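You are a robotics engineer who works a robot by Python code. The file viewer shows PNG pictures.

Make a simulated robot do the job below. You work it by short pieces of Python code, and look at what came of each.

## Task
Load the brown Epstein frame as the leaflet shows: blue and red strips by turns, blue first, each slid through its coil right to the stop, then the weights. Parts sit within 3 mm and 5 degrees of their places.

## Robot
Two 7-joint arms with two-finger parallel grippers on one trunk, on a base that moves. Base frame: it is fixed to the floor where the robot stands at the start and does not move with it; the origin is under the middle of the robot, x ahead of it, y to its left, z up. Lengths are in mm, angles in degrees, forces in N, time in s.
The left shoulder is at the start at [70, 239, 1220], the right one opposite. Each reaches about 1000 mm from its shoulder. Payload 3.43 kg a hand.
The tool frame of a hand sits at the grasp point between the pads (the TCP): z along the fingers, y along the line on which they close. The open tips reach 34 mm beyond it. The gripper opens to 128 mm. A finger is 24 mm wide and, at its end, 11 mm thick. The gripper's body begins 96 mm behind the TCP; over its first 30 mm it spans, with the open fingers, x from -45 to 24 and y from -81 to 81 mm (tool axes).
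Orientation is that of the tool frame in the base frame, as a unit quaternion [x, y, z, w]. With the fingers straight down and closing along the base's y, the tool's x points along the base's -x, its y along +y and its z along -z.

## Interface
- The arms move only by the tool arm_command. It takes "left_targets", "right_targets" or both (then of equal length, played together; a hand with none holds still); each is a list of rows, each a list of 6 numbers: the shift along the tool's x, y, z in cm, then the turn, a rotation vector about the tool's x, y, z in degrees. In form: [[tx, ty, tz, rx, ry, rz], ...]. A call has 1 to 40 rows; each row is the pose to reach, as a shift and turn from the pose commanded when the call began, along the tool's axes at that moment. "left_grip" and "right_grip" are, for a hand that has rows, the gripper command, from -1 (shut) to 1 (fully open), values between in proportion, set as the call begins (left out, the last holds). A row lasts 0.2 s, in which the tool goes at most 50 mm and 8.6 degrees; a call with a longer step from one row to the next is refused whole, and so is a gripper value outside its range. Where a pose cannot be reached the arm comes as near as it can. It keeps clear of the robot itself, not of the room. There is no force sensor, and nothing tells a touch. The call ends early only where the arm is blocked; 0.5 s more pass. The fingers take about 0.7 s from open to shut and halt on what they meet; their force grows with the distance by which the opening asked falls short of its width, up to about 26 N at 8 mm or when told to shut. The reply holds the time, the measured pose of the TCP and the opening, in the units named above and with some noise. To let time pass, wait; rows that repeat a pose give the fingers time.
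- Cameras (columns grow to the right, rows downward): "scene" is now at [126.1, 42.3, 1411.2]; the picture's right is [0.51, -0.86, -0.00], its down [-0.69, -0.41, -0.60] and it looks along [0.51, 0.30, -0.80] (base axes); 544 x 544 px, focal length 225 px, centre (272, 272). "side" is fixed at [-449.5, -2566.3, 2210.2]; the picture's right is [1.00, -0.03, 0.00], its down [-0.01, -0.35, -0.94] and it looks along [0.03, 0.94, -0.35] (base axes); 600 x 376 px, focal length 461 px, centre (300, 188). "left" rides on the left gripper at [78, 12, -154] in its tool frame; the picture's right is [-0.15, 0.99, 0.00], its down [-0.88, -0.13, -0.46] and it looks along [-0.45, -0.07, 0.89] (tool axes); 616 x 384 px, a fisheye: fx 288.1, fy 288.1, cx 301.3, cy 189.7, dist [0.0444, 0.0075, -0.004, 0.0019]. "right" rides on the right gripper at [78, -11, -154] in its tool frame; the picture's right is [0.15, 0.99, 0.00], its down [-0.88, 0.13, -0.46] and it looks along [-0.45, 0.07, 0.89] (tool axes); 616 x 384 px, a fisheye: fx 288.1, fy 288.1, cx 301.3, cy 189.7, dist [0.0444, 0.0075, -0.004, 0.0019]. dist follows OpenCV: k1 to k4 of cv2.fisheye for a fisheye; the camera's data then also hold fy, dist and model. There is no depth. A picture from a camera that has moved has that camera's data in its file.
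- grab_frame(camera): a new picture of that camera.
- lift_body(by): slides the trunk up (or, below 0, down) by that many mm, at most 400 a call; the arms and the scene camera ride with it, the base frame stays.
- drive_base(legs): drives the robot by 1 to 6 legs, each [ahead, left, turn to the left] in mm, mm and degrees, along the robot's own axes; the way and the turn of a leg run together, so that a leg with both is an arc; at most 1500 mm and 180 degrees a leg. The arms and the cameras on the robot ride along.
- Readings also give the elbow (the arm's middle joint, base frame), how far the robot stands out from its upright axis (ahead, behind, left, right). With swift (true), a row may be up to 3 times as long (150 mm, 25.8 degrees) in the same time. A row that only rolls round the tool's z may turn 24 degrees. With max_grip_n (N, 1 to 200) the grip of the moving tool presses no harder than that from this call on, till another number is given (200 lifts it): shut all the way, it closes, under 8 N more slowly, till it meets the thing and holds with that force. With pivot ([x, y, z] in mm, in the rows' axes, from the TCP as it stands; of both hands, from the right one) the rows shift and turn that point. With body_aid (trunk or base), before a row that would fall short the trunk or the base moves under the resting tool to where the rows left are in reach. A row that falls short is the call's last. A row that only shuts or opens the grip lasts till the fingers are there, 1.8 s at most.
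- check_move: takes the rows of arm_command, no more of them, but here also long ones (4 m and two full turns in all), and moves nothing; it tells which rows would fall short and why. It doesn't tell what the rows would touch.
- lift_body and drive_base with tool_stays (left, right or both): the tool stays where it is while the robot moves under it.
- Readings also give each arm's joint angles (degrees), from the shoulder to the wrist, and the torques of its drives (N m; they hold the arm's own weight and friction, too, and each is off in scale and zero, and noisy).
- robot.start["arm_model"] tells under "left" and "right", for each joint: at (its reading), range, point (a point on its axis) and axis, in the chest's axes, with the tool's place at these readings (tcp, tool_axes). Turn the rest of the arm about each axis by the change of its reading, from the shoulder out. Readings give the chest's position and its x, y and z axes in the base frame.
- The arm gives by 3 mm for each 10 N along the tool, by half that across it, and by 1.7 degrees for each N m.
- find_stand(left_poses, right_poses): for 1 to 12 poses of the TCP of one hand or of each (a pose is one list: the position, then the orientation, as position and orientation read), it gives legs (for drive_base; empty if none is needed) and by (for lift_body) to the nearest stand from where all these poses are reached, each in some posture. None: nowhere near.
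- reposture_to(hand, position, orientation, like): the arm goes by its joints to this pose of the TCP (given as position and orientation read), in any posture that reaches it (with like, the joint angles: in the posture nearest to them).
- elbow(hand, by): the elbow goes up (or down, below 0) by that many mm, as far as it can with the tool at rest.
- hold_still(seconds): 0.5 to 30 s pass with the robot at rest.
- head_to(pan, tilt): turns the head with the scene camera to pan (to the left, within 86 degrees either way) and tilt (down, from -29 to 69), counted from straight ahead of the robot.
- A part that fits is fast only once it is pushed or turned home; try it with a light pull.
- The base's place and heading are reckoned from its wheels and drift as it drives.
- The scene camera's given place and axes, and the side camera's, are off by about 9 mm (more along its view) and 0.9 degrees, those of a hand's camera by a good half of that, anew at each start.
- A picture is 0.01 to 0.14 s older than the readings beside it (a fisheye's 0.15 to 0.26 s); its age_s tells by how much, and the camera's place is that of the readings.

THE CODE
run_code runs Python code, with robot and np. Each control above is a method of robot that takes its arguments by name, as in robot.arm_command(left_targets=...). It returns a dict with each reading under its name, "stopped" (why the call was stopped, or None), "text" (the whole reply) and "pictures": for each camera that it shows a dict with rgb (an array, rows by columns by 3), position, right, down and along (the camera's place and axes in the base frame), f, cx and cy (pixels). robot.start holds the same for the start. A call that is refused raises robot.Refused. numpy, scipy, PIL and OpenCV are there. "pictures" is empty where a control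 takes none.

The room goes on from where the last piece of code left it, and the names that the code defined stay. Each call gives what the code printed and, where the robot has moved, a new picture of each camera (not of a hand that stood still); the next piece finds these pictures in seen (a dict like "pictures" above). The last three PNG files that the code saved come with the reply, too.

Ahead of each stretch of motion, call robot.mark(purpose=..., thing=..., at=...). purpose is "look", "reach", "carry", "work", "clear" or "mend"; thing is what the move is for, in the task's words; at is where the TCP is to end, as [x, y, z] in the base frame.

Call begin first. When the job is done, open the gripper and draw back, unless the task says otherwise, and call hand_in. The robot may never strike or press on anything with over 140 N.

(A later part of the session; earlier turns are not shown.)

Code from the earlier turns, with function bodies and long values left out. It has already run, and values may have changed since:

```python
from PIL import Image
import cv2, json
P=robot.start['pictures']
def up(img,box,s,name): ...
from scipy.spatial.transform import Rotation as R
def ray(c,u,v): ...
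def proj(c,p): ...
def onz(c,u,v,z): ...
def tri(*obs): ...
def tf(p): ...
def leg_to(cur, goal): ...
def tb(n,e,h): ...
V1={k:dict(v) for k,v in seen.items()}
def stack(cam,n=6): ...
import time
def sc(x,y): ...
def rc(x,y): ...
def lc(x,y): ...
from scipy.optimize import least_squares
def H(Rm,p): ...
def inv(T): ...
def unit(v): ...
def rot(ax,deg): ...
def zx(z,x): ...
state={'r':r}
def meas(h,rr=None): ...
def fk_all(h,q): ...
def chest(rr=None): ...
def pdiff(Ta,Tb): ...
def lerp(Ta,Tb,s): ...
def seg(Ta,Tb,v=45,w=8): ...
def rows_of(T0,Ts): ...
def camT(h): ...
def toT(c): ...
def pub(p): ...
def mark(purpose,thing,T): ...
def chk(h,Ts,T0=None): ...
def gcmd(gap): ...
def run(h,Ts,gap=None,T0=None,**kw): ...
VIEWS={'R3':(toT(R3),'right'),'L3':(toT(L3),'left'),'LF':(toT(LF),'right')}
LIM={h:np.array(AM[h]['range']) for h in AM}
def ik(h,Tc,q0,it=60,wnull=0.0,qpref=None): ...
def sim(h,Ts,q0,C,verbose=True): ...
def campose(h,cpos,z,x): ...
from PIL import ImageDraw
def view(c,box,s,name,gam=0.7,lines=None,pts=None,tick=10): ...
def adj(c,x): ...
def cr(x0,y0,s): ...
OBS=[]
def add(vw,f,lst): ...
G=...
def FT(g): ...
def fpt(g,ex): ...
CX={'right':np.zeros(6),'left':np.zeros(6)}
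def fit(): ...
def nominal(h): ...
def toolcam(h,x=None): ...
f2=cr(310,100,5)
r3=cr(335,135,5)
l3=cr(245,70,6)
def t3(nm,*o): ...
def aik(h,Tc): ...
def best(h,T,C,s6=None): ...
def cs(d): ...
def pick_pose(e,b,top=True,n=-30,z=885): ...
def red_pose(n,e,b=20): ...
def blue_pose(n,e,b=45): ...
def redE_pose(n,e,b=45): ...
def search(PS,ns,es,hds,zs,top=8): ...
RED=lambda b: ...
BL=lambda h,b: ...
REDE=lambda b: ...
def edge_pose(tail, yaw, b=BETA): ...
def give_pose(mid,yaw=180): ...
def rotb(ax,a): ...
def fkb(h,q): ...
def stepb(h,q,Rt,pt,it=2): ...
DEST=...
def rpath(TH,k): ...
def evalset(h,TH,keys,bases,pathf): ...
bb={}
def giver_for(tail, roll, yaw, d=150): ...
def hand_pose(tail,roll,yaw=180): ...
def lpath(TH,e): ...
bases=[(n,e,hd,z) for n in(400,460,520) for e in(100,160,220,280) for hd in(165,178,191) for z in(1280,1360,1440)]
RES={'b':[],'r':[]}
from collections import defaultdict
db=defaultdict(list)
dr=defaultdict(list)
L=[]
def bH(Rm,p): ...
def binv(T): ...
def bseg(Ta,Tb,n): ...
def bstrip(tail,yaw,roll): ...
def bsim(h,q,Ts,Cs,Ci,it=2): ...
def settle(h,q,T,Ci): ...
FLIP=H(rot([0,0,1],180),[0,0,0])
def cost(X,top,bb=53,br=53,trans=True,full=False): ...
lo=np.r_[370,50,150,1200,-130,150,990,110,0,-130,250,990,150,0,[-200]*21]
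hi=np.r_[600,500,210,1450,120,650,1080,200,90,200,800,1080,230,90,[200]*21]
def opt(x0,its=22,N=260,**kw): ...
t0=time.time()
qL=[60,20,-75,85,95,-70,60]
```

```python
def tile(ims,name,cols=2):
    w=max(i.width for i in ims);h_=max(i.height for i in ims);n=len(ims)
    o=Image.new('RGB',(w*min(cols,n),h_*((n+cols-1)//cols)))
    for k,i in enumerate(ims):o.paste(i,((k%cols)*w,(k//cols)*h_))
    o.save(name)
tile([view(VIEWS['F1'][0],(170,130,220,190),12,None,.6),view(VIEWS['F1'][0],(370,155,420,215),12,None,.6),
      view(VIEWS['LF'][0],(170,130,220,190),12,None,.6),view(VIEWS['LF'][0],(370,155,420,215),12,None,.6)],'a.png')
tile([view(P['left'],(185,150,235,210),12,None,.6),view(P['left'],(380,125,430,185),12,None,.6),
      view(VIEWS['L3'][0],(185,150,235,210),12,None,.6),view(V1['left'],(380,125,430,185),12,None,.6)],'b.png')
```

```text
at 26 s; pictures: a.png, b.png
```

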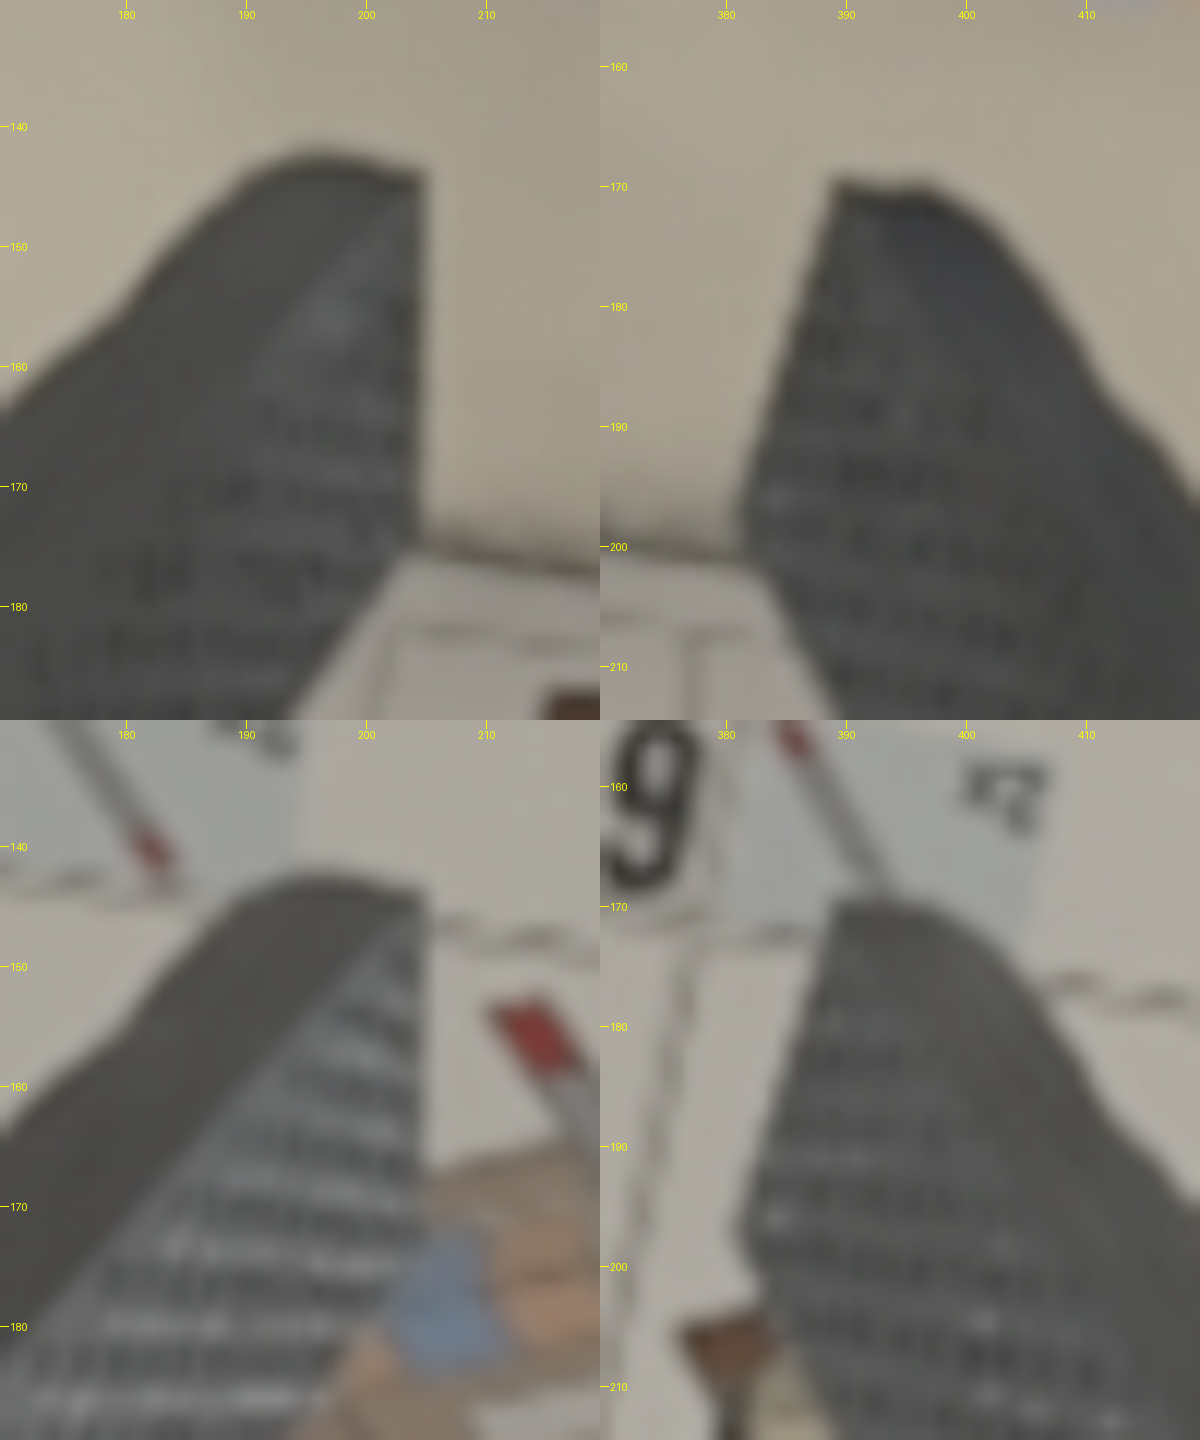

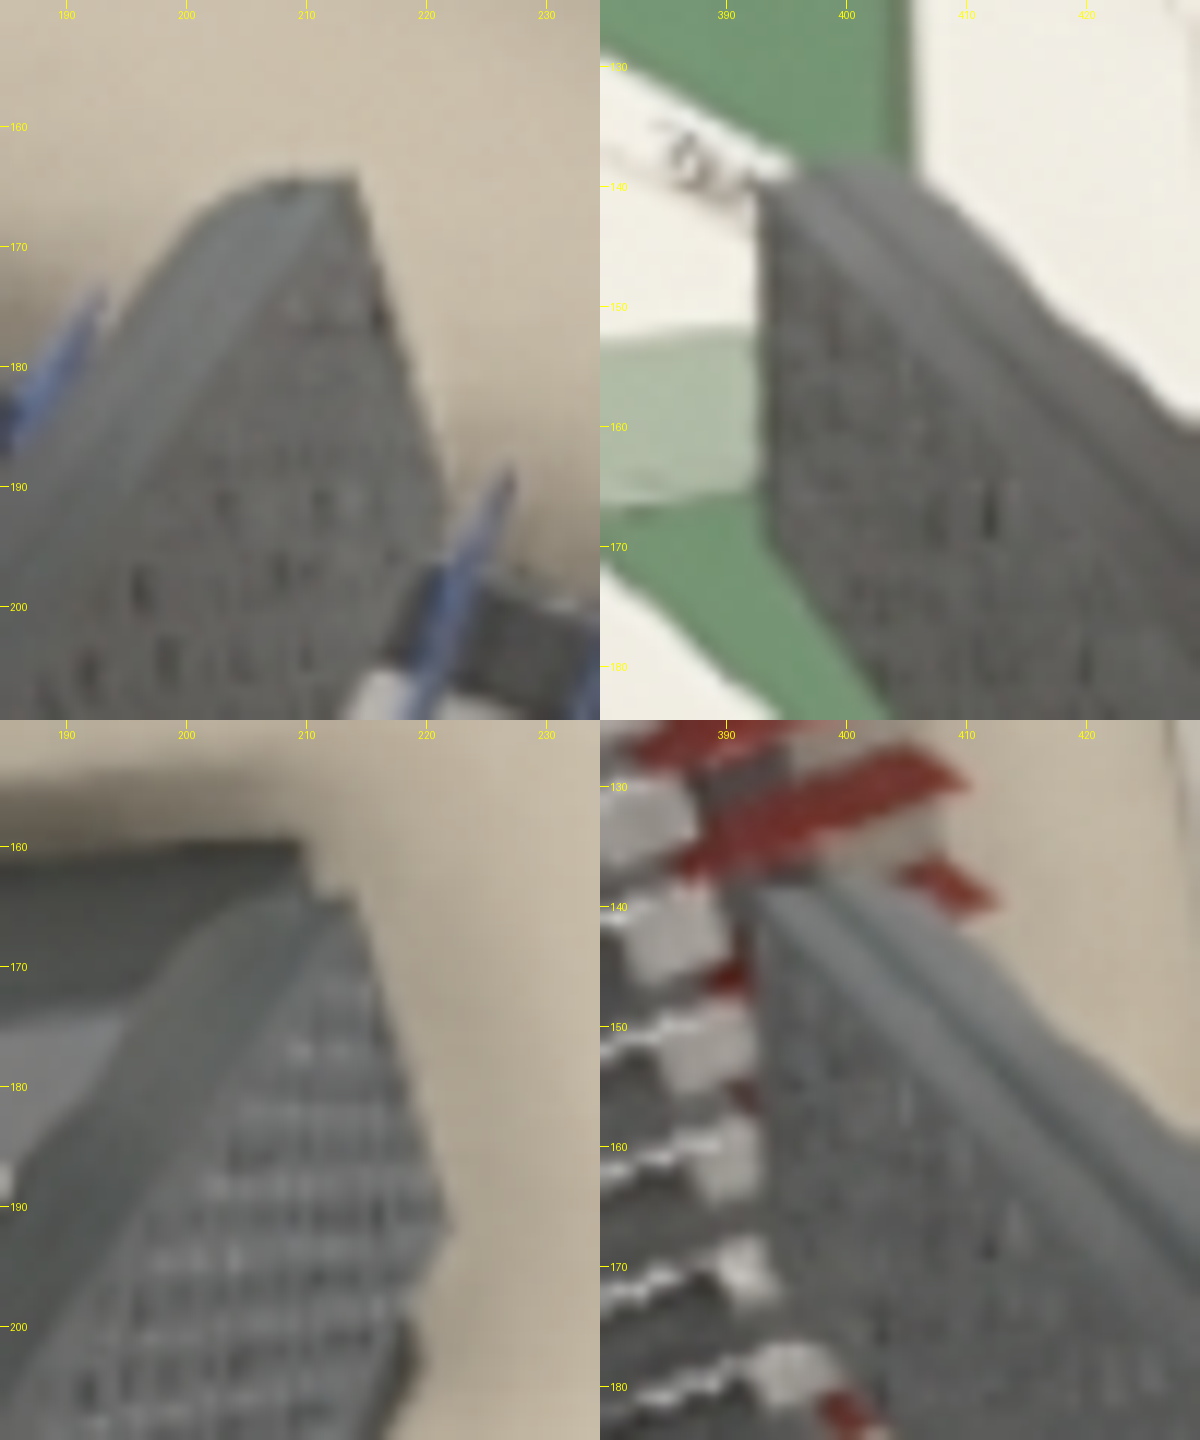

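```python
def camT(h):
    s=1 if h=='right' else -1;cg,sg=cs(8.47*s);cp,sp=cs(27.08)
    rt=np.array([sg,cg,0]);al=np.array([-sp*cg,sp*sg,cp]);return H(np.stack([rt,np.cross(al,rt),al],1),[78.8*cg,-78.8*sg,-154])
def c2T(c): return H(R.from_matrix(np.stack([c['right'],c['down'],c['along']],1)).as_matrix(),c['position'])
def toolof(c,h): return c2T(c)@inv(camT(h))
FO={'right':[(1,-1,205.2,143.6),(-1,-1,204.6,174.3),(1,1,388.8,168.8),(-1,1,380.7,197.7)],'left':[(1,-1,214.1,163.5),(-1,-1,222.3,191.7),(1,1,392.4,138.7),(-1,1,392.9,169.0)]}
FREE={'boxNRb':[('F2',f2(382,85)),('R3',r3(152,172))],'boxFRb':[('F2',f2(76,143)),('R3',r3(74,402))],'boxNLb':[('F2',f2(603,207)),('R3',r3(418,227))],
 'rackNR':[('F2',f2(985,288)),('R3',r3(722,97)),('L3',l3(74,249))],'r16b':[('F2',f2(1058,312)),('R3',r3(780,63))],'r16t':[('F2',f2(1060,398)),('R3',r3(822,85))],
 'b1t':[('F2',f2(1183,500)),('R3',r3(1247,213)),('L3',l3(1141,82))],'tabNL':[('F2',f2(1289,453)),('R3',r3(1300,121)),('L3',(456,56))],
 'screw':[('F2',f2(653,318)),('R3',r3(632,375)),('L3',l3(164,621))]}
OBS=[o for o in OBS if (o[0],o[1]) not in(('F2','bo,-tl,zb'),('F2','tl,-s-tw,zb'))]
G.update(fz=34.,fw=12.)
def fit(verbose=True):
    ks=list(G)
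    def res(x):
        g=dict(zip(ks,x));cx={'right':x[-12:-6],'left':x[-6:]};cs_={k:adj(v[0],cx[v[1]]) for k,v in VIEWS.items()}
        o=[(proj(cs_[vw],fpt(g,ex))-uv)/0.6 for vw,ex,uv in OBS]
        for k,ob in FREE.items():
            p,_=tri(*[(cs_[v],)+tuple(uv) for v,uv in ob]);o+=[(proj(cs_[v],p)-uv)/.8 for v,uv in ob]
        for h in FO:
            c=toolcam(h,cx[h]);o+=[(proj(c,[a*g['fw'],b*64.1,g['fz']])-[u,v])/.3 for a,b,u,v in FO[h]]
        return np.concatenate(o+[x[-12:]/np.tile([2.5,2.5,4,.35,.35,.35],2),(x[:len(ks)]-x0[:len(ks)])/50,[(g['fz']-34)/.7,(g['fw']-12)/.5]])
    x0=np.r_[[G[k] for k in ks],CX['right'],CX['left']]
    s=least_squares(res,x0,loss='soft_l1');cov=np.linalg.inv(s.jac.T@s.jac);sd=np.sqrt(np.diag(cov))
    for i,k in enumerate(ks):G[k]=s.x[i];print('%s=%.2f(%.1f)'%(k,s.x[i],sd[i]),end=' ')
    CX['right'],CX['left']=s.x[-12:-6],s.x[-6:]
    print('\n',np.round(s.x[-12:],2).tolist(),np.round(sd[-12:],2).tolist())
    e=res(s.x)[:2*len(OBS)].reshape(-1,2)*.6;print('rms',np.sqrt((e**2).mean()))
    for o,ee in zip(OBS,e):
        if np.linalg.norm(ee)>1:print(o[0],o[1],ee)
    cs_={k:adj(v[0],CX[v[1]]) for k,v in VIEWS.items()}
    for k,ob in FREE.items():print(k,*tri(*[(cs_[v],)+tuple(uv) for v,uv in ob]))
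    for h in FO:
        c=toolcam(h);print(h,c['position'],[proj(c,[a*G['fw'],b*64.1,G['fz']])-[u,v] for a,b,u,v in FO[h]])
fit()
for k,(c,h) in VIEWS.items():print(k,toolof(c,h)[:3,3])
```

```text
cn=-171.44(0.3) ce=944.60(0.3) psi=-0.88(0.1) s=125.04(0.2) bo=141.77(0.2) bi=95.24(0.4) zb=907.14(0.6) zp=873.54(0.5) hp=168.25(0.3) tl=95.10(0.2) tw=19.83(0.2) zt=923.26(0.5) iw=16.19(0.5) zr=919.72(0.6) sd=150.99(0.3) st=8.44(0.3) sw=11.52(0.2) zs=918.07(0.7) sx=60.19(0.3) fz=30.21(0.9) fw=11.63(0.1) 
 [1.64, -1.17, 2.05, -0.05, 0.53, -0.01, -1.78, 3.56, -3.58, 0.05, -0.05, -0.11] [0.29, 0.71, 0.63, 0.11, 0.06, 0.06, 0.42, 0.84, 0.87, 0.16, 0.1, 0.08]
rms 0.4950220495844043
R3 -hp,-hp,zp [-0.2  1.5]
R3 bo,-bo,zb [0.3 1.1]
R3 tl,-s+tw,zt [ 1.3 -0.1]
R3 tl,-s-tw,zt [-0.2  1.6]
L3 hp,-hp,zp [-1.4  0.7]
L3 sx,sx,zp+1 [ 1.1 -0.7]
boxNRb [-121.3  633.3  864.2] [1.0, 1.0]
boxFRb [-224.7  641.8  866. ] [0.7, 0.7]
boxNLb [-129.   518.4  863.3] [0.2, 0.2]
rackNR [-50.4 398.7 864.3] [1.0, 1.1, 0.2]
r16b [-30.3 378.2 868.1] [1.0, 1.0]
r16t [-29.1 377.  896.3] [1.0, 1.0]
b1t [-34.8  65.  896.9] [1.9, 1.8, 0.4]
tabNL [ 12.9   0.7 863.6] [2.7, 1.2, 1.8]
screw [-179.5  394.3  869.7] [0.5, 0.7, 0.4]
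right [  78.3  -10.  -151.6] [array([ 0.2, -0.1]), array([0.3, 0.1]), array([-0.1,  0.3]), array([-0.6,  0. ])]
left [  76.7    9.6 -158.8] [array([ 0. , -0.1]), array([-0. , -0.1]), array([-0.1,  0.1]), array([0.1, 0.1])]
R3 [ -10.4  776.6 1207.9]
L3 [ -33.1  307.  1246.1]
LF [-433.9  885.6 1080.4]
F1 [-329.3 1012.1  985.6]
F2 [-51.2 788.5 970.4]
at 26 s; pictures: none, as the robot has not moved
```

```python
CR3=adj(VIEWS['R3'][0],CX['right']);CL3=adj(VIEWS['L3'][0],CX['left'])
print('label',onz(CR3,*r3(123,587),938),onz(CR3,*r3(303,612),938))
print('strip16',onz(CL3,*l3(119,183),897),onz(CL3,*l3(268,1003),897),'strip12',onz(CL3,*l3(394,150),897),onz(CL3,*l3(494,985),897))
C=chest();cur=[C[0,3],C[1,3],np.degrees(np.arctan2(C[1,0],C[0,0]))]
lg=leg_to(cur,[409,231,175]);print(cur,lg)
mark('reach','blue strip in the rack',[-160,65,1346])
state['r']=robot.lift_body(by=97)
state['r']=robot.drive_base(legs=[lg])
print(state['r']['text']);print(chest(),meas('left'),meas('right'))
```

```text
label [-261.7  625.3  938. ] [-267.4  548.6  938. ]
strip16 [-27.3 375.5 897. ] [-321.8  383.   897. ] strip12 [-30.9 294.6 897. ] [-326.5  301.   897. ]
[np.float64(482.18686222294264), np.float64(611.1918765000014), np.float64(179.36355901146084)] [54.41845269094204, 383.42311734171386, -4.363559011460836]
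clock: 31.7
left_position: [701.4, -110.0, 1342.7]
left_orientation: [0.946, -0.324, 0.001, 0.0]
left_finger_gap: 128.2
left_joint angles: [86.5, 53.4, -60.2, 115.2, 100.2, -115.2, 63.5]
left_joint torques: [19.32, 1.63, 14.71, -2.45, -0.14, 0.6, 0.22]
left_elbow: [677.9, -416.2, 1435.3]
right_position: [978.0, 283.3, 1067.6]
right_orientation: [0.864, -0.058, -0.499, -0.032]
right_finger_gap: 128.2
right_joint angles: [9.0, 45.3, -36.3, 131.8, -164.4, 49.8, -149.1]
right_joint torques: [10.38, 8.73, 7.54, 8.87, -0.59, -1.28, -0.2]
right_elbow: [1510.5, 325.7, 1126.7]
trunk travel left (down, up): [-914.0, 26.0]
robot x, y, heading: [1297.3, -182.3, 142.4]
stands out: [607.0, 299.0, 649.0, 615.0]
chest position: [1296.7, -178.7, 1433.8]
chest axes: [[-0.7916, 0.611, -0.0029], [-0.611, -0.7916, 0.0002], [-0.0022, 0.0019, 1.0]]
head pan, tilt: [-10.1, 42.0]
[[  -1.    -0.1   -0.   408.4]
 [   0.1   -1.     0.   230.8]
 [  -0.     0.     1.  1433.8]
 [   0.     0.     0.     1. ]] [[   1.    -0.1    0.  -132.8]
 [  -0.1   -1.     0.   -26.4]
 [   0.    -0.    -1.  1342.7]
 [   0.     0.     0.     1. ]] [[   0.5    0.4   -0.8 -106.6]
 [   0.2   -0.9   -0.4  453.7]
 [  -0.9    0.    -0.5 1067.6]
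 [   0.     0.     0.     1. ]]
at 32 s; pictures: scene, right, left, side
```

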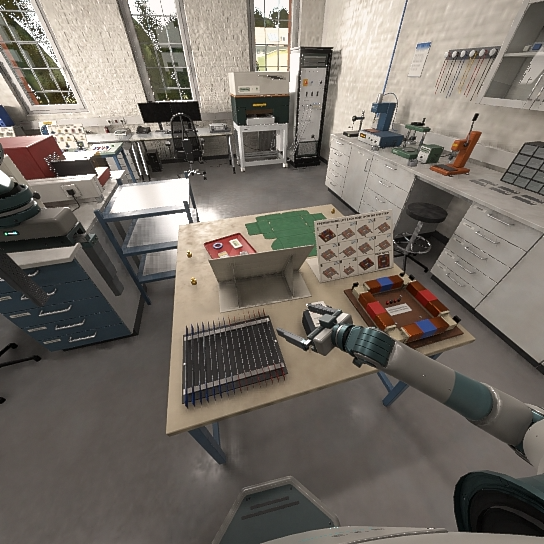

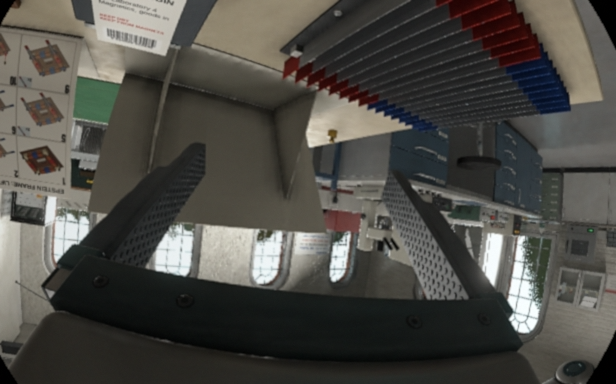

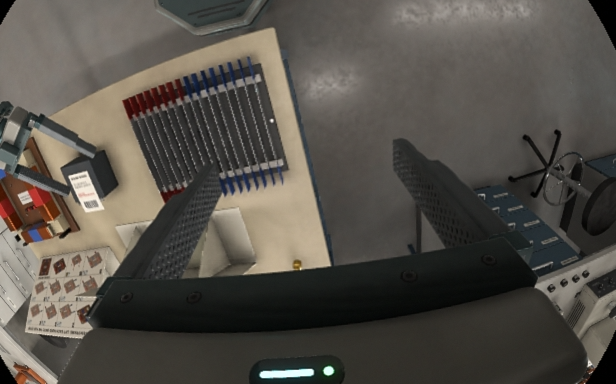

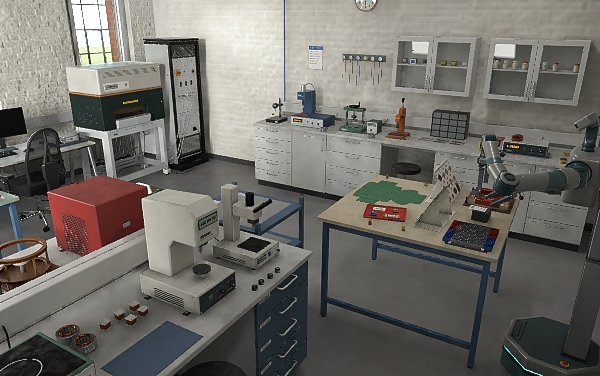

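```python
def snap(h,name=None,n=4):
    c=toT(stack(h,n))
    if name:VIEWS2[name]=(c,h)
    return adj(c,CX[h])
VIEWS2={}
snap('left','L4');snap('right','R4')
def down_pose(n,e,z,yaw): return H(rot([0,0,1],yaw)@zx([0,0,-1],[1,0,0]),[n,e,z])
Tl=down_pose(-160,66,1005,-1.5)
Ts=seg(meas('left'),Tl);t=chk('left',Ts);print(t)
if 'short' not in t:
    mark('reach','blue strip 1',down_pose(-160,66,912,0))
    run('left',Ts,gap=12)
    c=snap('left','L5');print(toolof(VIEWS2['L5'][0],'left'),meas('left'))
    view(c,(40,0,400,300),4,'a.png')
```

```text
every row is in reach
left t=34.6 stopped None pos [-158.4   65.5 1008. ] err 3.4 mm 0.27 deg gap 12.2 q [64.9, 42.8, -85.4, 106.5, 68.6, -83.3, 68.5]
[[   1.    -0.    -0.  -157.9]
 [  -0.    -1.    -0.    64.7]
 [  -0.     0.    -1.  1006.5]
 [   0.     0.     0.     1. ]] [[   1.    -0.     0.  -158.4]
 [  -0.    -1.    -0.    65.5]
 [   0.     0.    -1.  1008. ]
 [   0.     0.     0.     1. ]]
at 35 s; pictures: scene, left, side, a.png
```

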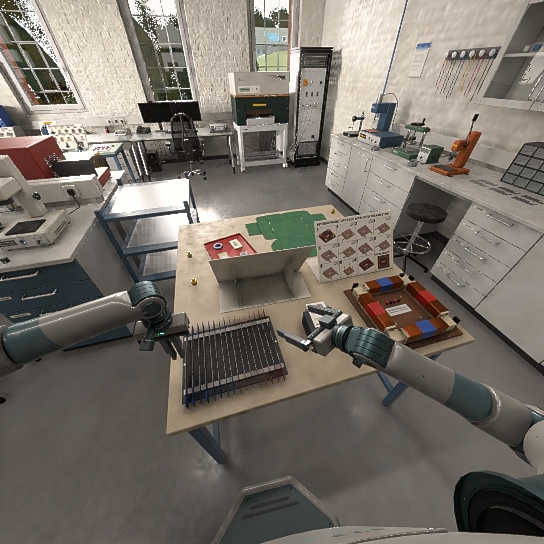

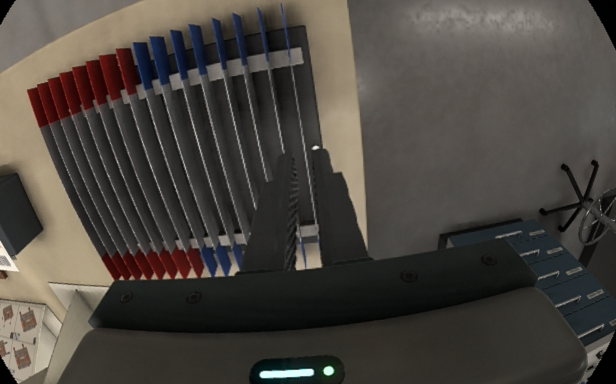

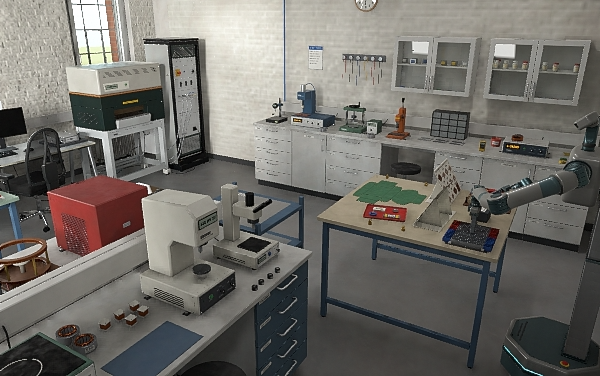

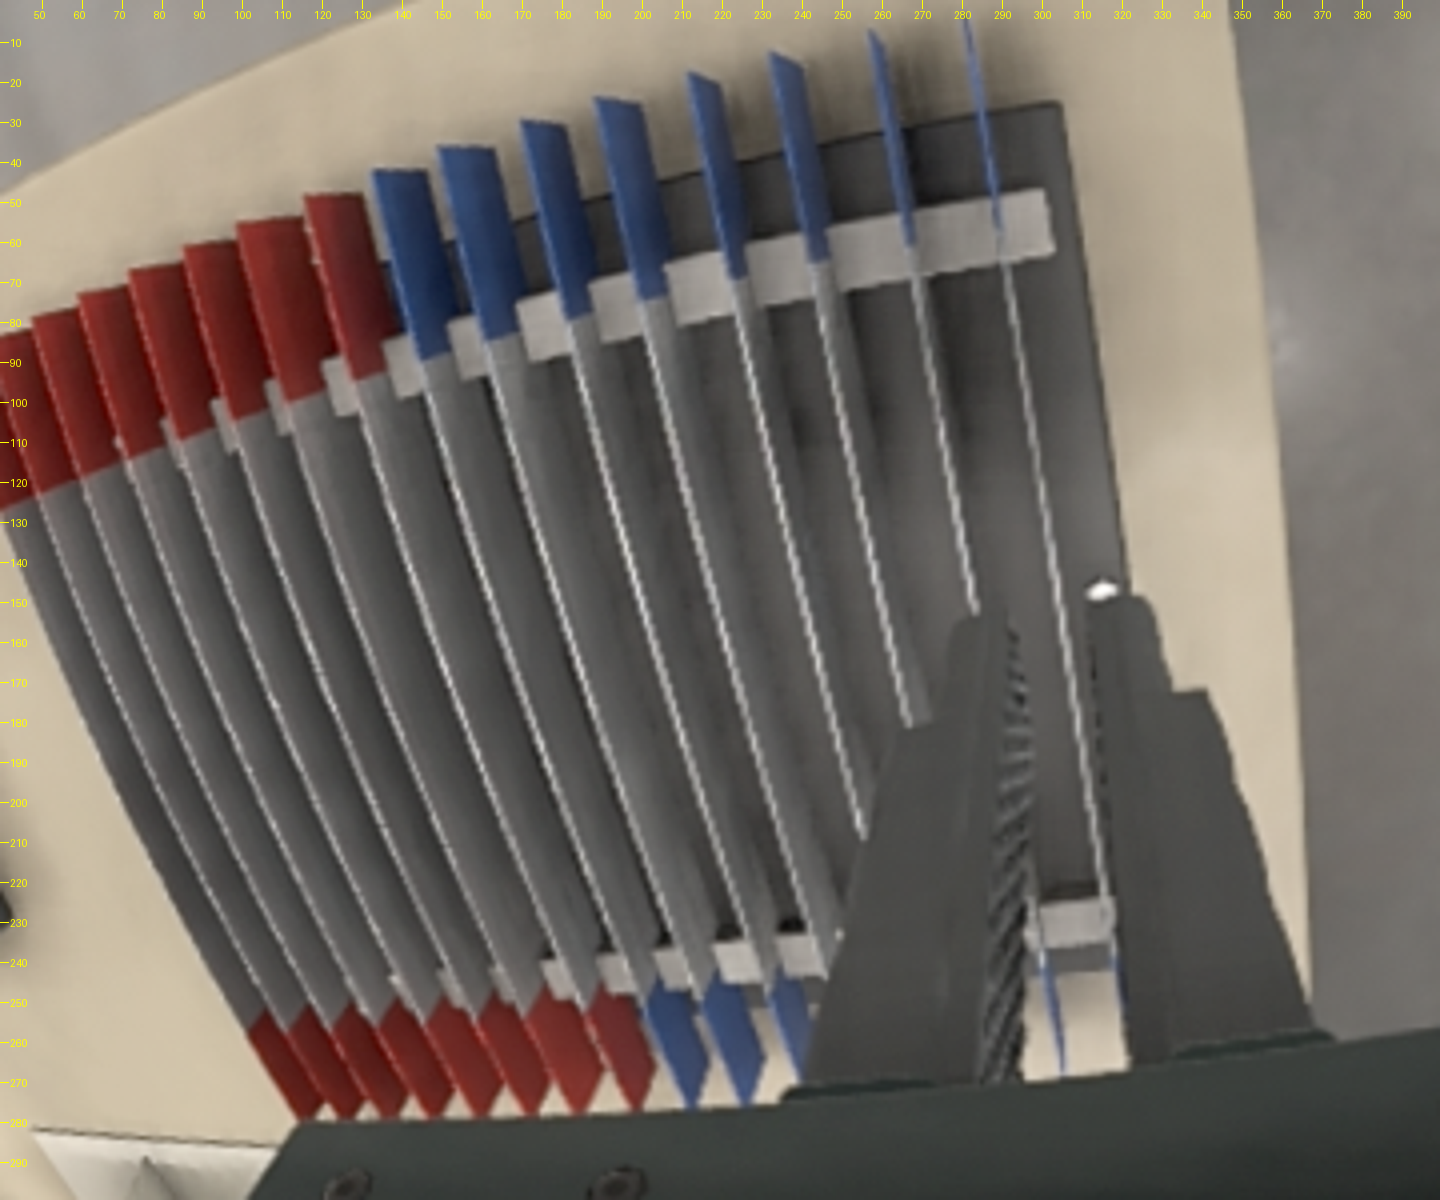

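```python
C5=adj(VIEWS2['L5'][0],CX['left']);C4=adj(VIEWS2['L4'][0],CX['left']);CR4=adj(VIEWS2['R4'][0],CX['right'])
f=cr(40,0,4)
tops={1:(965,15),2:(868,30),3:(768,51),4:(687,72),5:(593,97),6:(520,120),7:(437,146),8:(372,170),9:(304,195),10:(237,222),11:(184,246),12:(129,270),13:(78,293),14:(32,317)}
bots={3:(803,66),4:(720,85),5:(640,105),6:(568,125),7:(495,148),8:(427,171),9:(362,193)}
for k in tops:print(k,onz(C5,*f(*tops[k]),897),onz(C5,*f(*bots[k]),867) if k in bots else '')
for k,p in {7:(766,1060),8:(710,1062),9:(656,1068)}.items():print('farbot',k,onz(C5,*f(*p),867))
for k,p in {2:(1065,1075),7:(746,1108),8:(692,1112),9:(636,1114)}.items():print('fartop',k,onz(C5,*f(*p),897))
print('plate',onz(C5,*f(1060,103),867),'screw',onz(C5,*f(1102,590),869))
def rect(c,z,n0,n1,e0,e1,s,name=None,gam=.7,lines=None,tick=20):
    # top view: columns e, rows n
    E,N=np.meshgrid(e0+(np.arange(int((e1-e0)*s))+.5)/s,n0+(np.arange(int((n1-n0)*s))+.5)/s)
    uv=proj(c,np.stack([N,E,np.full_like(N,z)],-1)).astype(np.float32)
    img=cv2.remap(c['rgb'],uv[...,0],uv[...,1],cv2.INTER_CUBIC)
    im=Image.fromarray(((img/255.)**gam*255).astype(np.uint8));d=ImageDraw.Draw(im)
    for e in range(int(e0//tick+1)*tick,int(e1),tick):X=(e-e0)*s;d.line([X,0,X,8],fill=(255,255,0));d.text((X-8,9),str(e),fill=(255,255,0))
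    for n in range(int(n0//tick+1)*tick,int(n1),tick):Y=(n-n0)*s;d.line([0,Y,8,Y],fill=(255,255,0));d.text((10,Y-5),str(n),fill=(255,255,0))
    if lines is not None:
        for L in lines:d.line([((p[1]-e0)*s,(p[0]-n0)*s) for p in L[:2]],fill=L[2] if len(L)>2 else (0,255,0))
    if name:im.save(name)
    return im,img
rect(C5,897,-350,-10,30,410,3,'a.png');rect(CR4,897,-350,-10,30,410,3,'b.png');rect(C4,897,-350,-10,30,410,3,'c.png')
```

```text
1 [-34.6  63.5 897. ] 
2 [-33.6  84.9 897. ] 
3 [-33.  107.6 897. ] [-33.4 105.8 867. ]
4 [-32.9 126.6 897. ] [-33.  127.2 867. ]
5 [-32.3 149.6 897. ] [-32.4 148.6 867. ]
6 [-32.1 168.5 897. ] [-31.9 168.7 867. ]
7 [-31.4 191.  897. ] [-31.6 190.  867. ]
8 [-31.3 210.  897. ] [-31.4 211.1 867. ]
9 [-30.7 231.  897. ] [-30.7 232.3 867. ]
10 [-30.3 253.3 897. ] 
11 [-30.2 272.5 897. ] 
12 [-29.7 293.6 897. ] 
13 [-29.  314.8 897. ] 
14 [-29.  335.7 897. ] 
farbot 7 [-330.7  196.1  867. ]
farbot 8 [-329.2  217.   867. ]
farbot 9 [-329.7  238.5  867. ]
fartop 2 [-325.7   89.8  897. ]
fartop 7 [-325.3  195.2  897. ]
fartop 8 [-325.1  214.6  897. ]
fartop 9 [-324.1  235.1  897. ]
plate [-55.2  45.8 867. ] screw [-181.9   55.7  869. ]
at 35 s; pictures: a.png, b.png, c.png
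```

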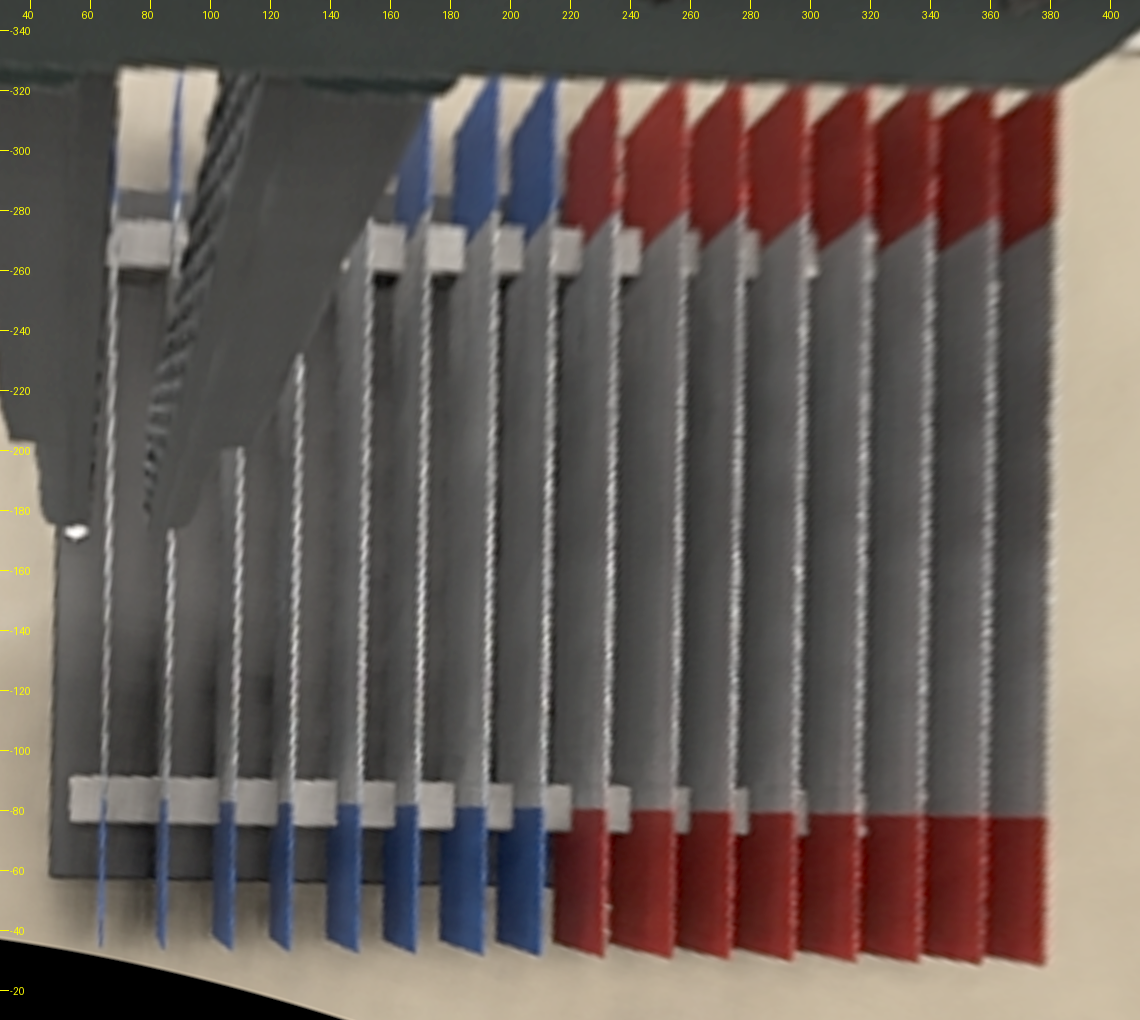

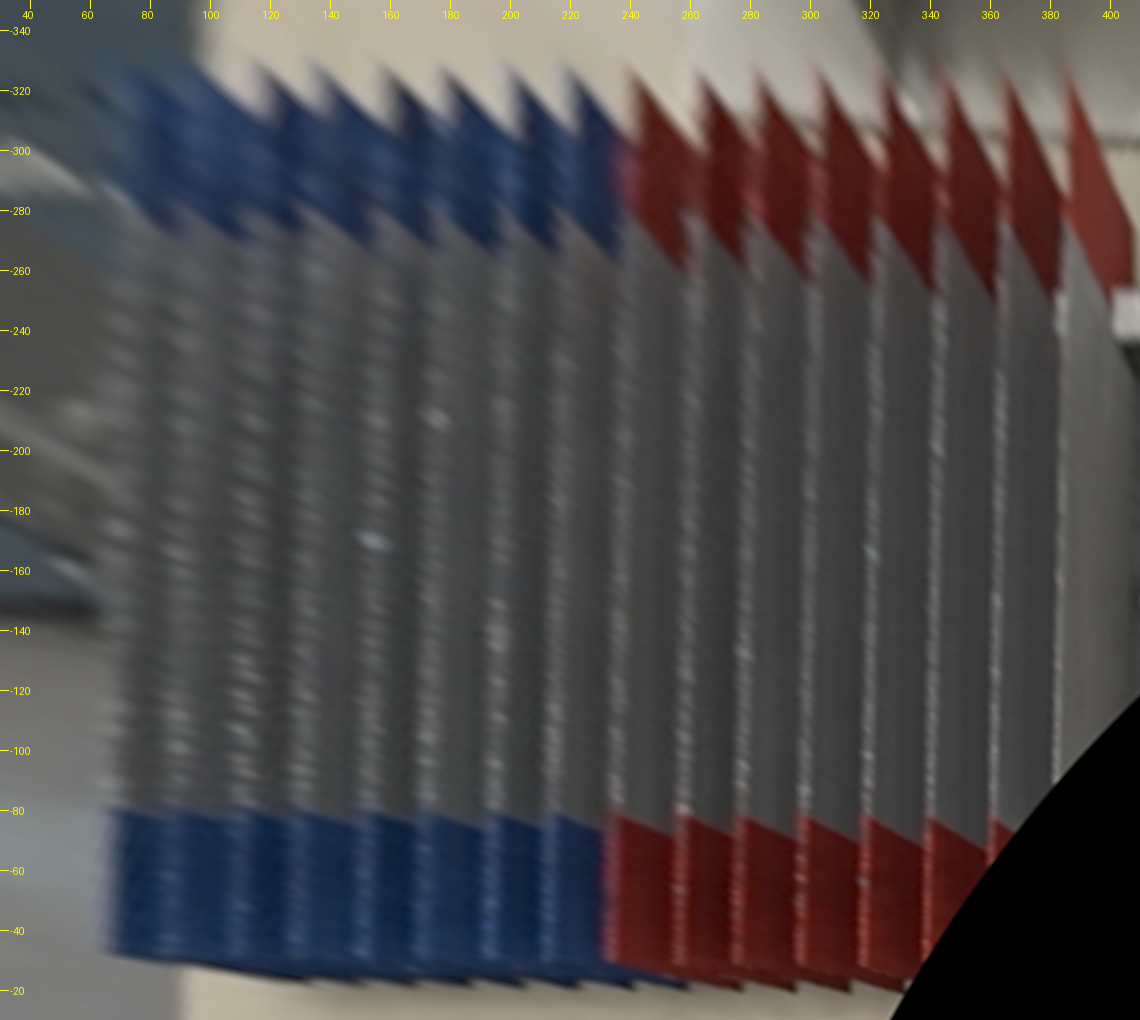

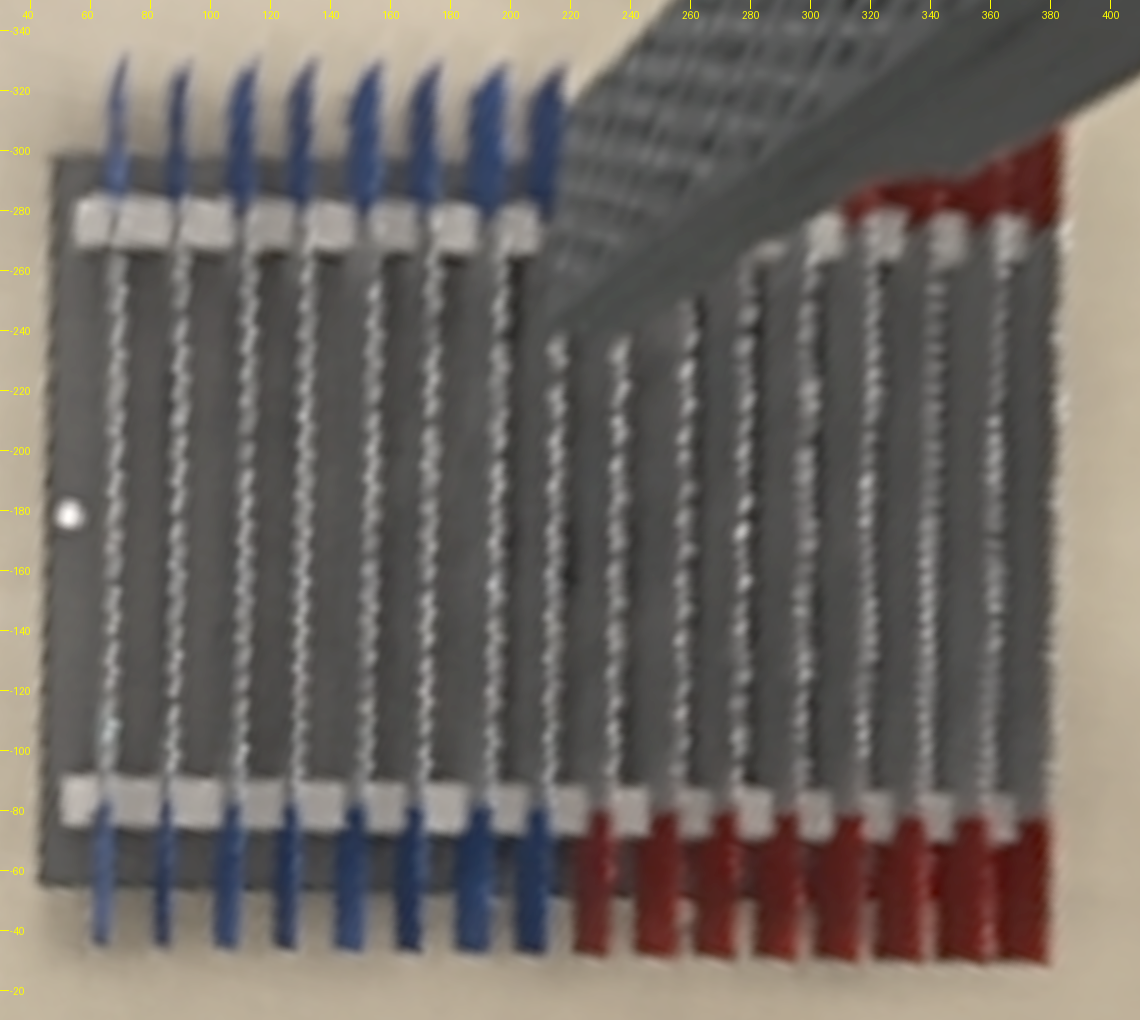

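```python
def cur(h): return toolof(toT(robot.grab_frame(camera=h)['pictures'][h]),h)
def rvd(Ta,Tb): return np.degrees(R.from_matrix(Tb[:3,:3]@Ta[:3,:3].T).as_rotvec())
LOG=[]
def run(h,Ts,gap=None,T0=None,**kw):
    T0=cur(h) if T0 is None else T0
    a={h+'_targets':rows_of(T0,Ts)}
    if gap is not None: a[h+'_grip']=gcmd(gap)
    rr=robot.arm_command(**a,**kw);state['r']=rr;report(h,Ts[-1]);return rr
def report(h,Tg):
    rr=state['r'];Tc=cur(h);LOG.append((h,rr['clock'],Tg,Tc,meas(h)))
    print(h,'t=%.1f'%rr['clock'],'stopped',rr['stopped'],'at',Tc[:3,3],'err',Tc[:3,3]-Tg[:3,3],np.round(rvd(Tg,Tc),2).tolist(),'read-cam',meas(h)[:3,3]-Tc[:3,3],'gap',rr[h+'_finger_gap'],'q',np.round(rr[h+'_joint angles']).astype(int).tolist())
def chk(h,Ts,T0=None):
    T0=cur(h) if T0 is None else T0
    return robot.check_move(**{h+'_targets':rows_of(T0,Ts)})['text']
ETOP={1:63.5,2:84.9,3:107.6,4:126.6,5:149.6,6:168.5,7:191.,8:210.,9:231.,10:253.3,11:272.5,12:293.6,13:314.8,14:335.7,15:356.7,16:378.}
def slot(i): e=63.7+21.0*(i-1);return np.array([-34.4+0.0175*(e-64),e,882.])
RYAW=178.9;DG=130;GZ=28
def pick_T(i):
    p=slot(i)+DG*np.array([*cs(RYAW),0]);return down_pose(p[0],p[1],882+GZ,RYAW-180)
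Tp=pick_T(1);T0=cur('left');Tm=Tp.copy();Tm[2,3]+=35
Ts=seg(T0,Tm,35)+seg(Tm,Tp,18)
run('left',Ts,T0=T0)
c=snap('left','L6');view(c,(220,0,400,280),4,'a.png',lines=[(slot(1)+[0,0,15],slot(1)+[0,0,15]+300*np.array([*cs(RYAW),0]))])
Tt=toolof(VIEWS2['L6'][0],'left')
```

```text
left t=35.9 stopped None at [-165.3   64.7  908.4] err [-0.9 -1.5 -1.6] [-0.16, -0.09, -0.18] read-cam [-0.1  1.3  1.2] gap 12.2 q [57, 39, -87, 96, 62, -75, 64]
at 36 s; pictures: scene, left, side, a.png
```

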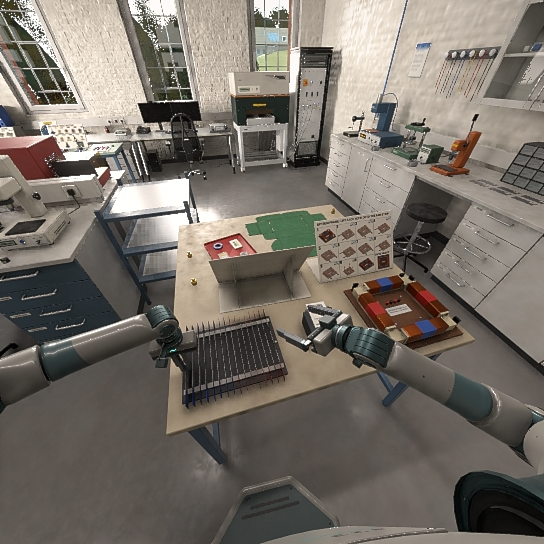

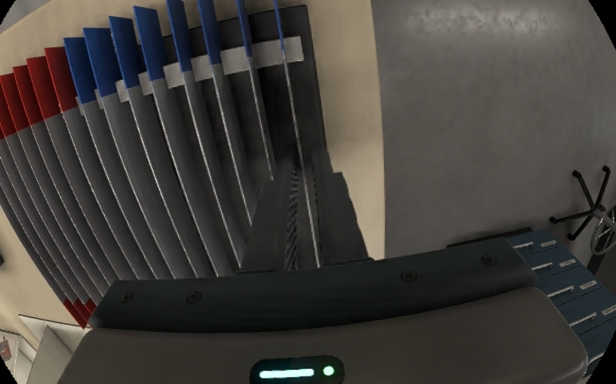

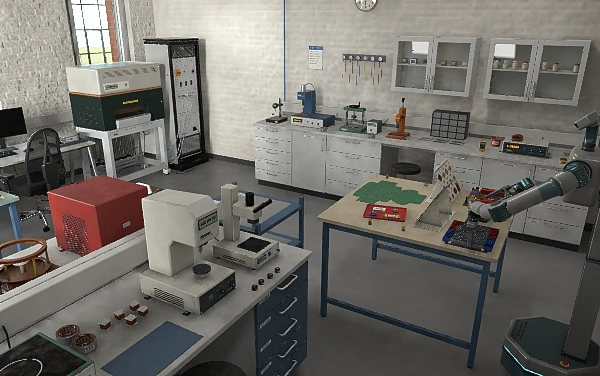

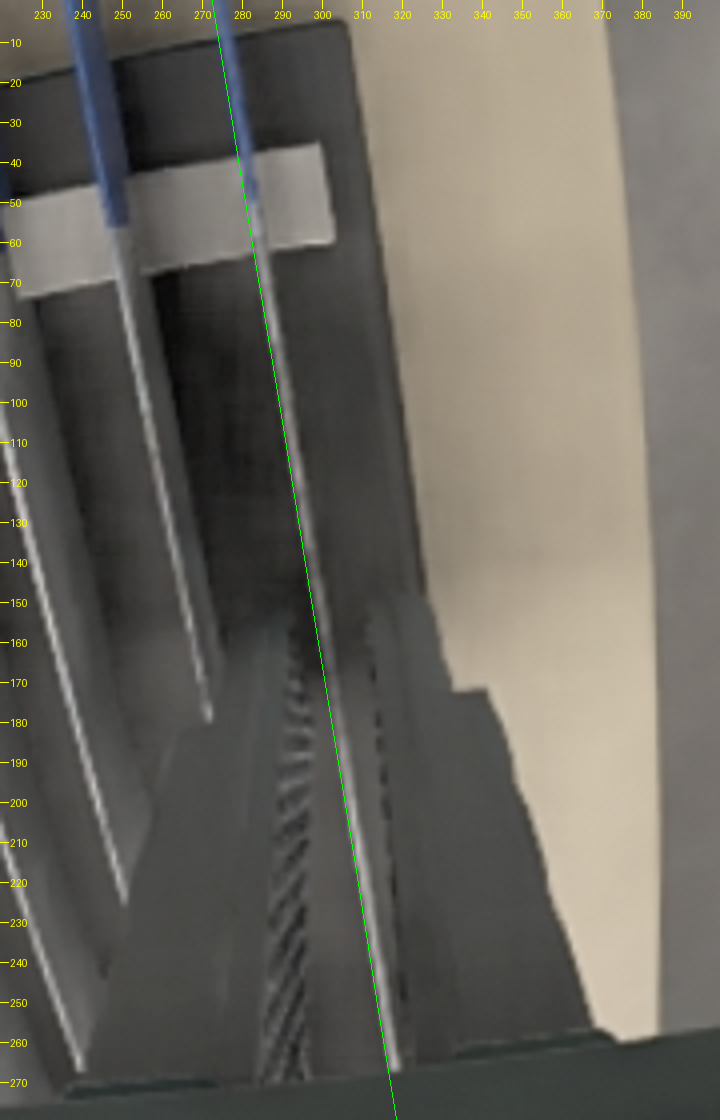

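```python
CMD={'left':Tp.copy(),'right':cur('right')}
def camat(h,T,rgb=None):
    M=T@camT(h);c=dict(P[h]);c['position']=M[:3,3].copy();c['right'],c['down'],c['along']=M[:3,0],M[:3,1],M[:3,2]
    if rgb is not None:c['rgb']=rgb
    return adj(c,CX[h])
PIC={}
def snap(h,name=None,n=4):
    c=stack(h,n);o=camat(h,CMD[h],c['rgb']);o['T']=CMD[h].copy();o['Tcam']=toolof(toT(c),h);o['Tread']=meas(h);o['h']=h
    if name:PIC[name]=o
    return o
def run2(Ls=None,Rs=None,lgap=None,rgap=None,**kw):
    a={};n=max(len(Ls or []),len(Rs or []));tg={}
    for h,Ts,g in(('left',Ls,lgap),('right',Rs,rgap)):
        if Ts is None and g is None:continue
        Ts=list(Ts or [CMD[h]]);n=max(n,1);Ts+=[Ts[-1]]*(n-len(Ts));a[h+'_targets']=rows_of(CMD[h],Ts);tg[h]=Ts[-1]
        if g is not None:a[h+'_grip']=gcmd(g)
    rr=robot.arm_command(**a,**kw);state['r']=rr
    for h in tg:
        CMD[h]=tg[h].copy();report(h,tg[h])
        if rr['stopped'] or pdiff(meas(h),tg[h])[0]>6:print('!!!',rr['text'][:400]);state['bad']=True
    return rr
def chk2(Ls=None,Rs=None):
    a={};n=max(len(Ls or []),len(Rs or []))
    for h,Ts in(('left',Ls),('right',Rs)):
        if Ts is not None:a[h+'_targets']=rows_of(CMD[h],list(Ts)+[Ts[-1]]*(n-len(Ts)))
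    return robot.check_move(**a)['text']
ct=toolcam('left');f=cr(220,0,4)
for XY in((255,215),(290,400),(325,630),(360,860),(395,1065)):print(onz(ct,*f(*XY),13))
def shift(T,d): T=T.copy();T[:3,3]+=d;return T
def strip_T(tail,yaw,roll=90,pitch=0): return H(rot([0,0,1],yaw-180)@rot([0,1,0],pitch)@rot([1,0,0],roll-90),tail)  # strip frame: -x toward the nose, z its top face
BETA=52;Z0=19.;TAILB=12.
def Egrip(b=None,z0=None,tb_=None):
    b=BETA if b is None else b;c,s=cs(b);z=np.array([-c,0,-s]);x=np.array([s,0,-c])
    return H(zx(z,x),np.array([-(TAILB if tb_ is None else tb_),0,0])-z*(Z0 if z0 is None else z0))
GV=H(rot([1,0,0],90),[0,0,0])@H(zx([0,0,-1],[1,0,0]),[-DG,0,GZ])
print(strip_T(slot(1),RYAW,0)@GV-Tp)
SB=strip_T([-80,258,1008],164,82);SR=strip_T([-49,513,990],192,26)
def simq(h,Ts,q0,T0=None):
    C=chest();q=np.array(q0,float);mm=99;T0=C@fk_all(h,q)[0] if T0 is None else T0;Tp_=T0;me=0
    for T in Ts:
        for Ti in seg(Tp_,T,20,4):
            q,e,pts=ik(h,inv(C)@Ti,q);mm=min(mm,np.minimum(q-LIM[h][:,0],LIM[h][:,1]-q).min());me=max(me,e[0])
        Tp_=T
    return q.round(),round(mm),round(me,1),(C[:3,:3]@pts[3]+C[:3,3]).round()
print(simq('left',[shift(Tp,[0,0,60]),SB@GV],state['r']['left_joint angles']))
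TH=SB@Egrip();Tpre=TH@H(np.eye(3),[0,0,-60])
qb,e,_=ik('right',inv(chest())@TH,[86,3,-128,120,-145,86,-32]);print(qb,e)
print(simq('right',[Tpre],qb),TH[:3,3],Tpre[:3,3])
```

```text
[77.8 -0.9 13. ]
[50.1 -0.1 13. ]
[13.1 -0.4 13. ]
[-30.2  -0.6  13. ]
[-78.9  -0.   13. ]
[[0. 0. 0. 0.]
 [0. 0. 0. 0.]
 [0. 0. 0. 0.]
 [0. 0. 0. 0.]]
(array([ 43.,  20., -52.,  53., 131., -76., -13.]), 33, np.float64(0.0), array([  15.,  -92., 1149.]))
[  85.4    1.7 -127.8  120.5 -145.6   87.3  -31.1] (np.float64(6.416944112690101e-05), np.float64(1.0515305027378534e-05))
(array([  88.,    0., -124.,  129., -141.,   94.,  -28.]), 15, np.float64(0.0), array([ -61.,  494., 1406.])) [ -79.7  260.1 1022.8] [ -42.4  256.2 1069.6]
at 36 s; pictures: none, as the robot has not moved
```

```python
def jpath(h,q0,q1,n=10):
    C=chest()
    for s in np.linspace(0,1,n+1):
        T,pts,_=fk_all(h,np.array(q0)*(1-s)+np.array(q1)*s);T=C@T
        print(round(s,1),'tip',(T[:3,3]+34*T[:3,2]).round(),'z',np.round(T[:3,2],1),'wrist',(C[:3,:3]@pts[5]+C[:3,3]).round(),'elbow',(C[:3,:3]@pts[3]+C[:3,3]).round())
QB=np.array([88,0,-124,129,-141,94,-28.])
jpath('right',state['r']['right_joint angles'],QB)
Ts=seg(CMD['right'],Tpre);print(chk2(Rs=Ts),simq('right',Ts,state['r']['right_joint angles']))
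```

```text
0.0 tip [-130.  442. 1054.] z [-0.8 -0.4 -0.5] wrist [  83.  540. 1188.] elbow [ 322.  772. 1129.]
0.1 tip [-128.  369. 1056.] z [-0.7 -0.5 -0.5] wrist [  68.  491. 1196.] elbow [ 273.  748. 1118.]
0.2 tip [-117.  300. 1061.] z [-0.6 -0.5 -0.6] wrist [  58.  443. 1210.] elbow [ 222.  723. 1117.]
0.3 tip [ -98.  239. 1066.] z [-0.6 -0.6 -0.6] wrist [  53.  396. 1225.] elbow [ 171.  697. 1125.]
0.4 tip [ -74.  190. 1068.] z [-0.5 -0.6 -0.6] wrist [  56.  352. 1241.] elbow [ 120.  669. 1143.]
0.5 tip [ -48.  158. 1064.] z [-0.4 -0.6 -0.7] wrist [  63.  313. 1255.] elbow [  73.  641. 1171.]
0.6 tip [ -26.  143. 1055.] z [-0.4 -0.5 -0.8] wrist [  75.  281. 1264.] elbow [  31.  612. 1207.]
0.7 tip [ -13.  147. 1043.] z [-0.4 -0.4 -0.8] wrist [  88.  258. 1268.] elbow [  -4.  582. 1249.]
0.8 tip [ -14.  169. 1032.] z [-0.4 -0.3 -0.9] wrist [ 100.  242. 1266.] elbow [ -32.  552. 1298.]
0.9 tip [ -30.  206. 1030.] z [-0.5 -0.1 -0.9] wrist [ 107.  236. 1261.] elbow [ -51.  522. 1350.]
1.0 tip [ -60.  254. 1042.] z [-0.6  0.1 -0.8] wrist [ 107.  240. 1253.] elbow [ -61.  491. 1405.]
right hand would fall short: row 2, 3, 4, 5, 6 (row 2: joint 5, 7 at its end (1 is at the shoulder); short by 34.0 mm and 7.0 degrees; another posture of the arm reaches the last pose; with body_aid the robot looks for a place from which the rows are in reach) (array([  95.,   -5., -131.,  129., -138.,   87.,  -19.]), 0, np.float64(147.2), array([ -62.,  455., 1456.]))
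at 36 s; pictures: scene, side
```

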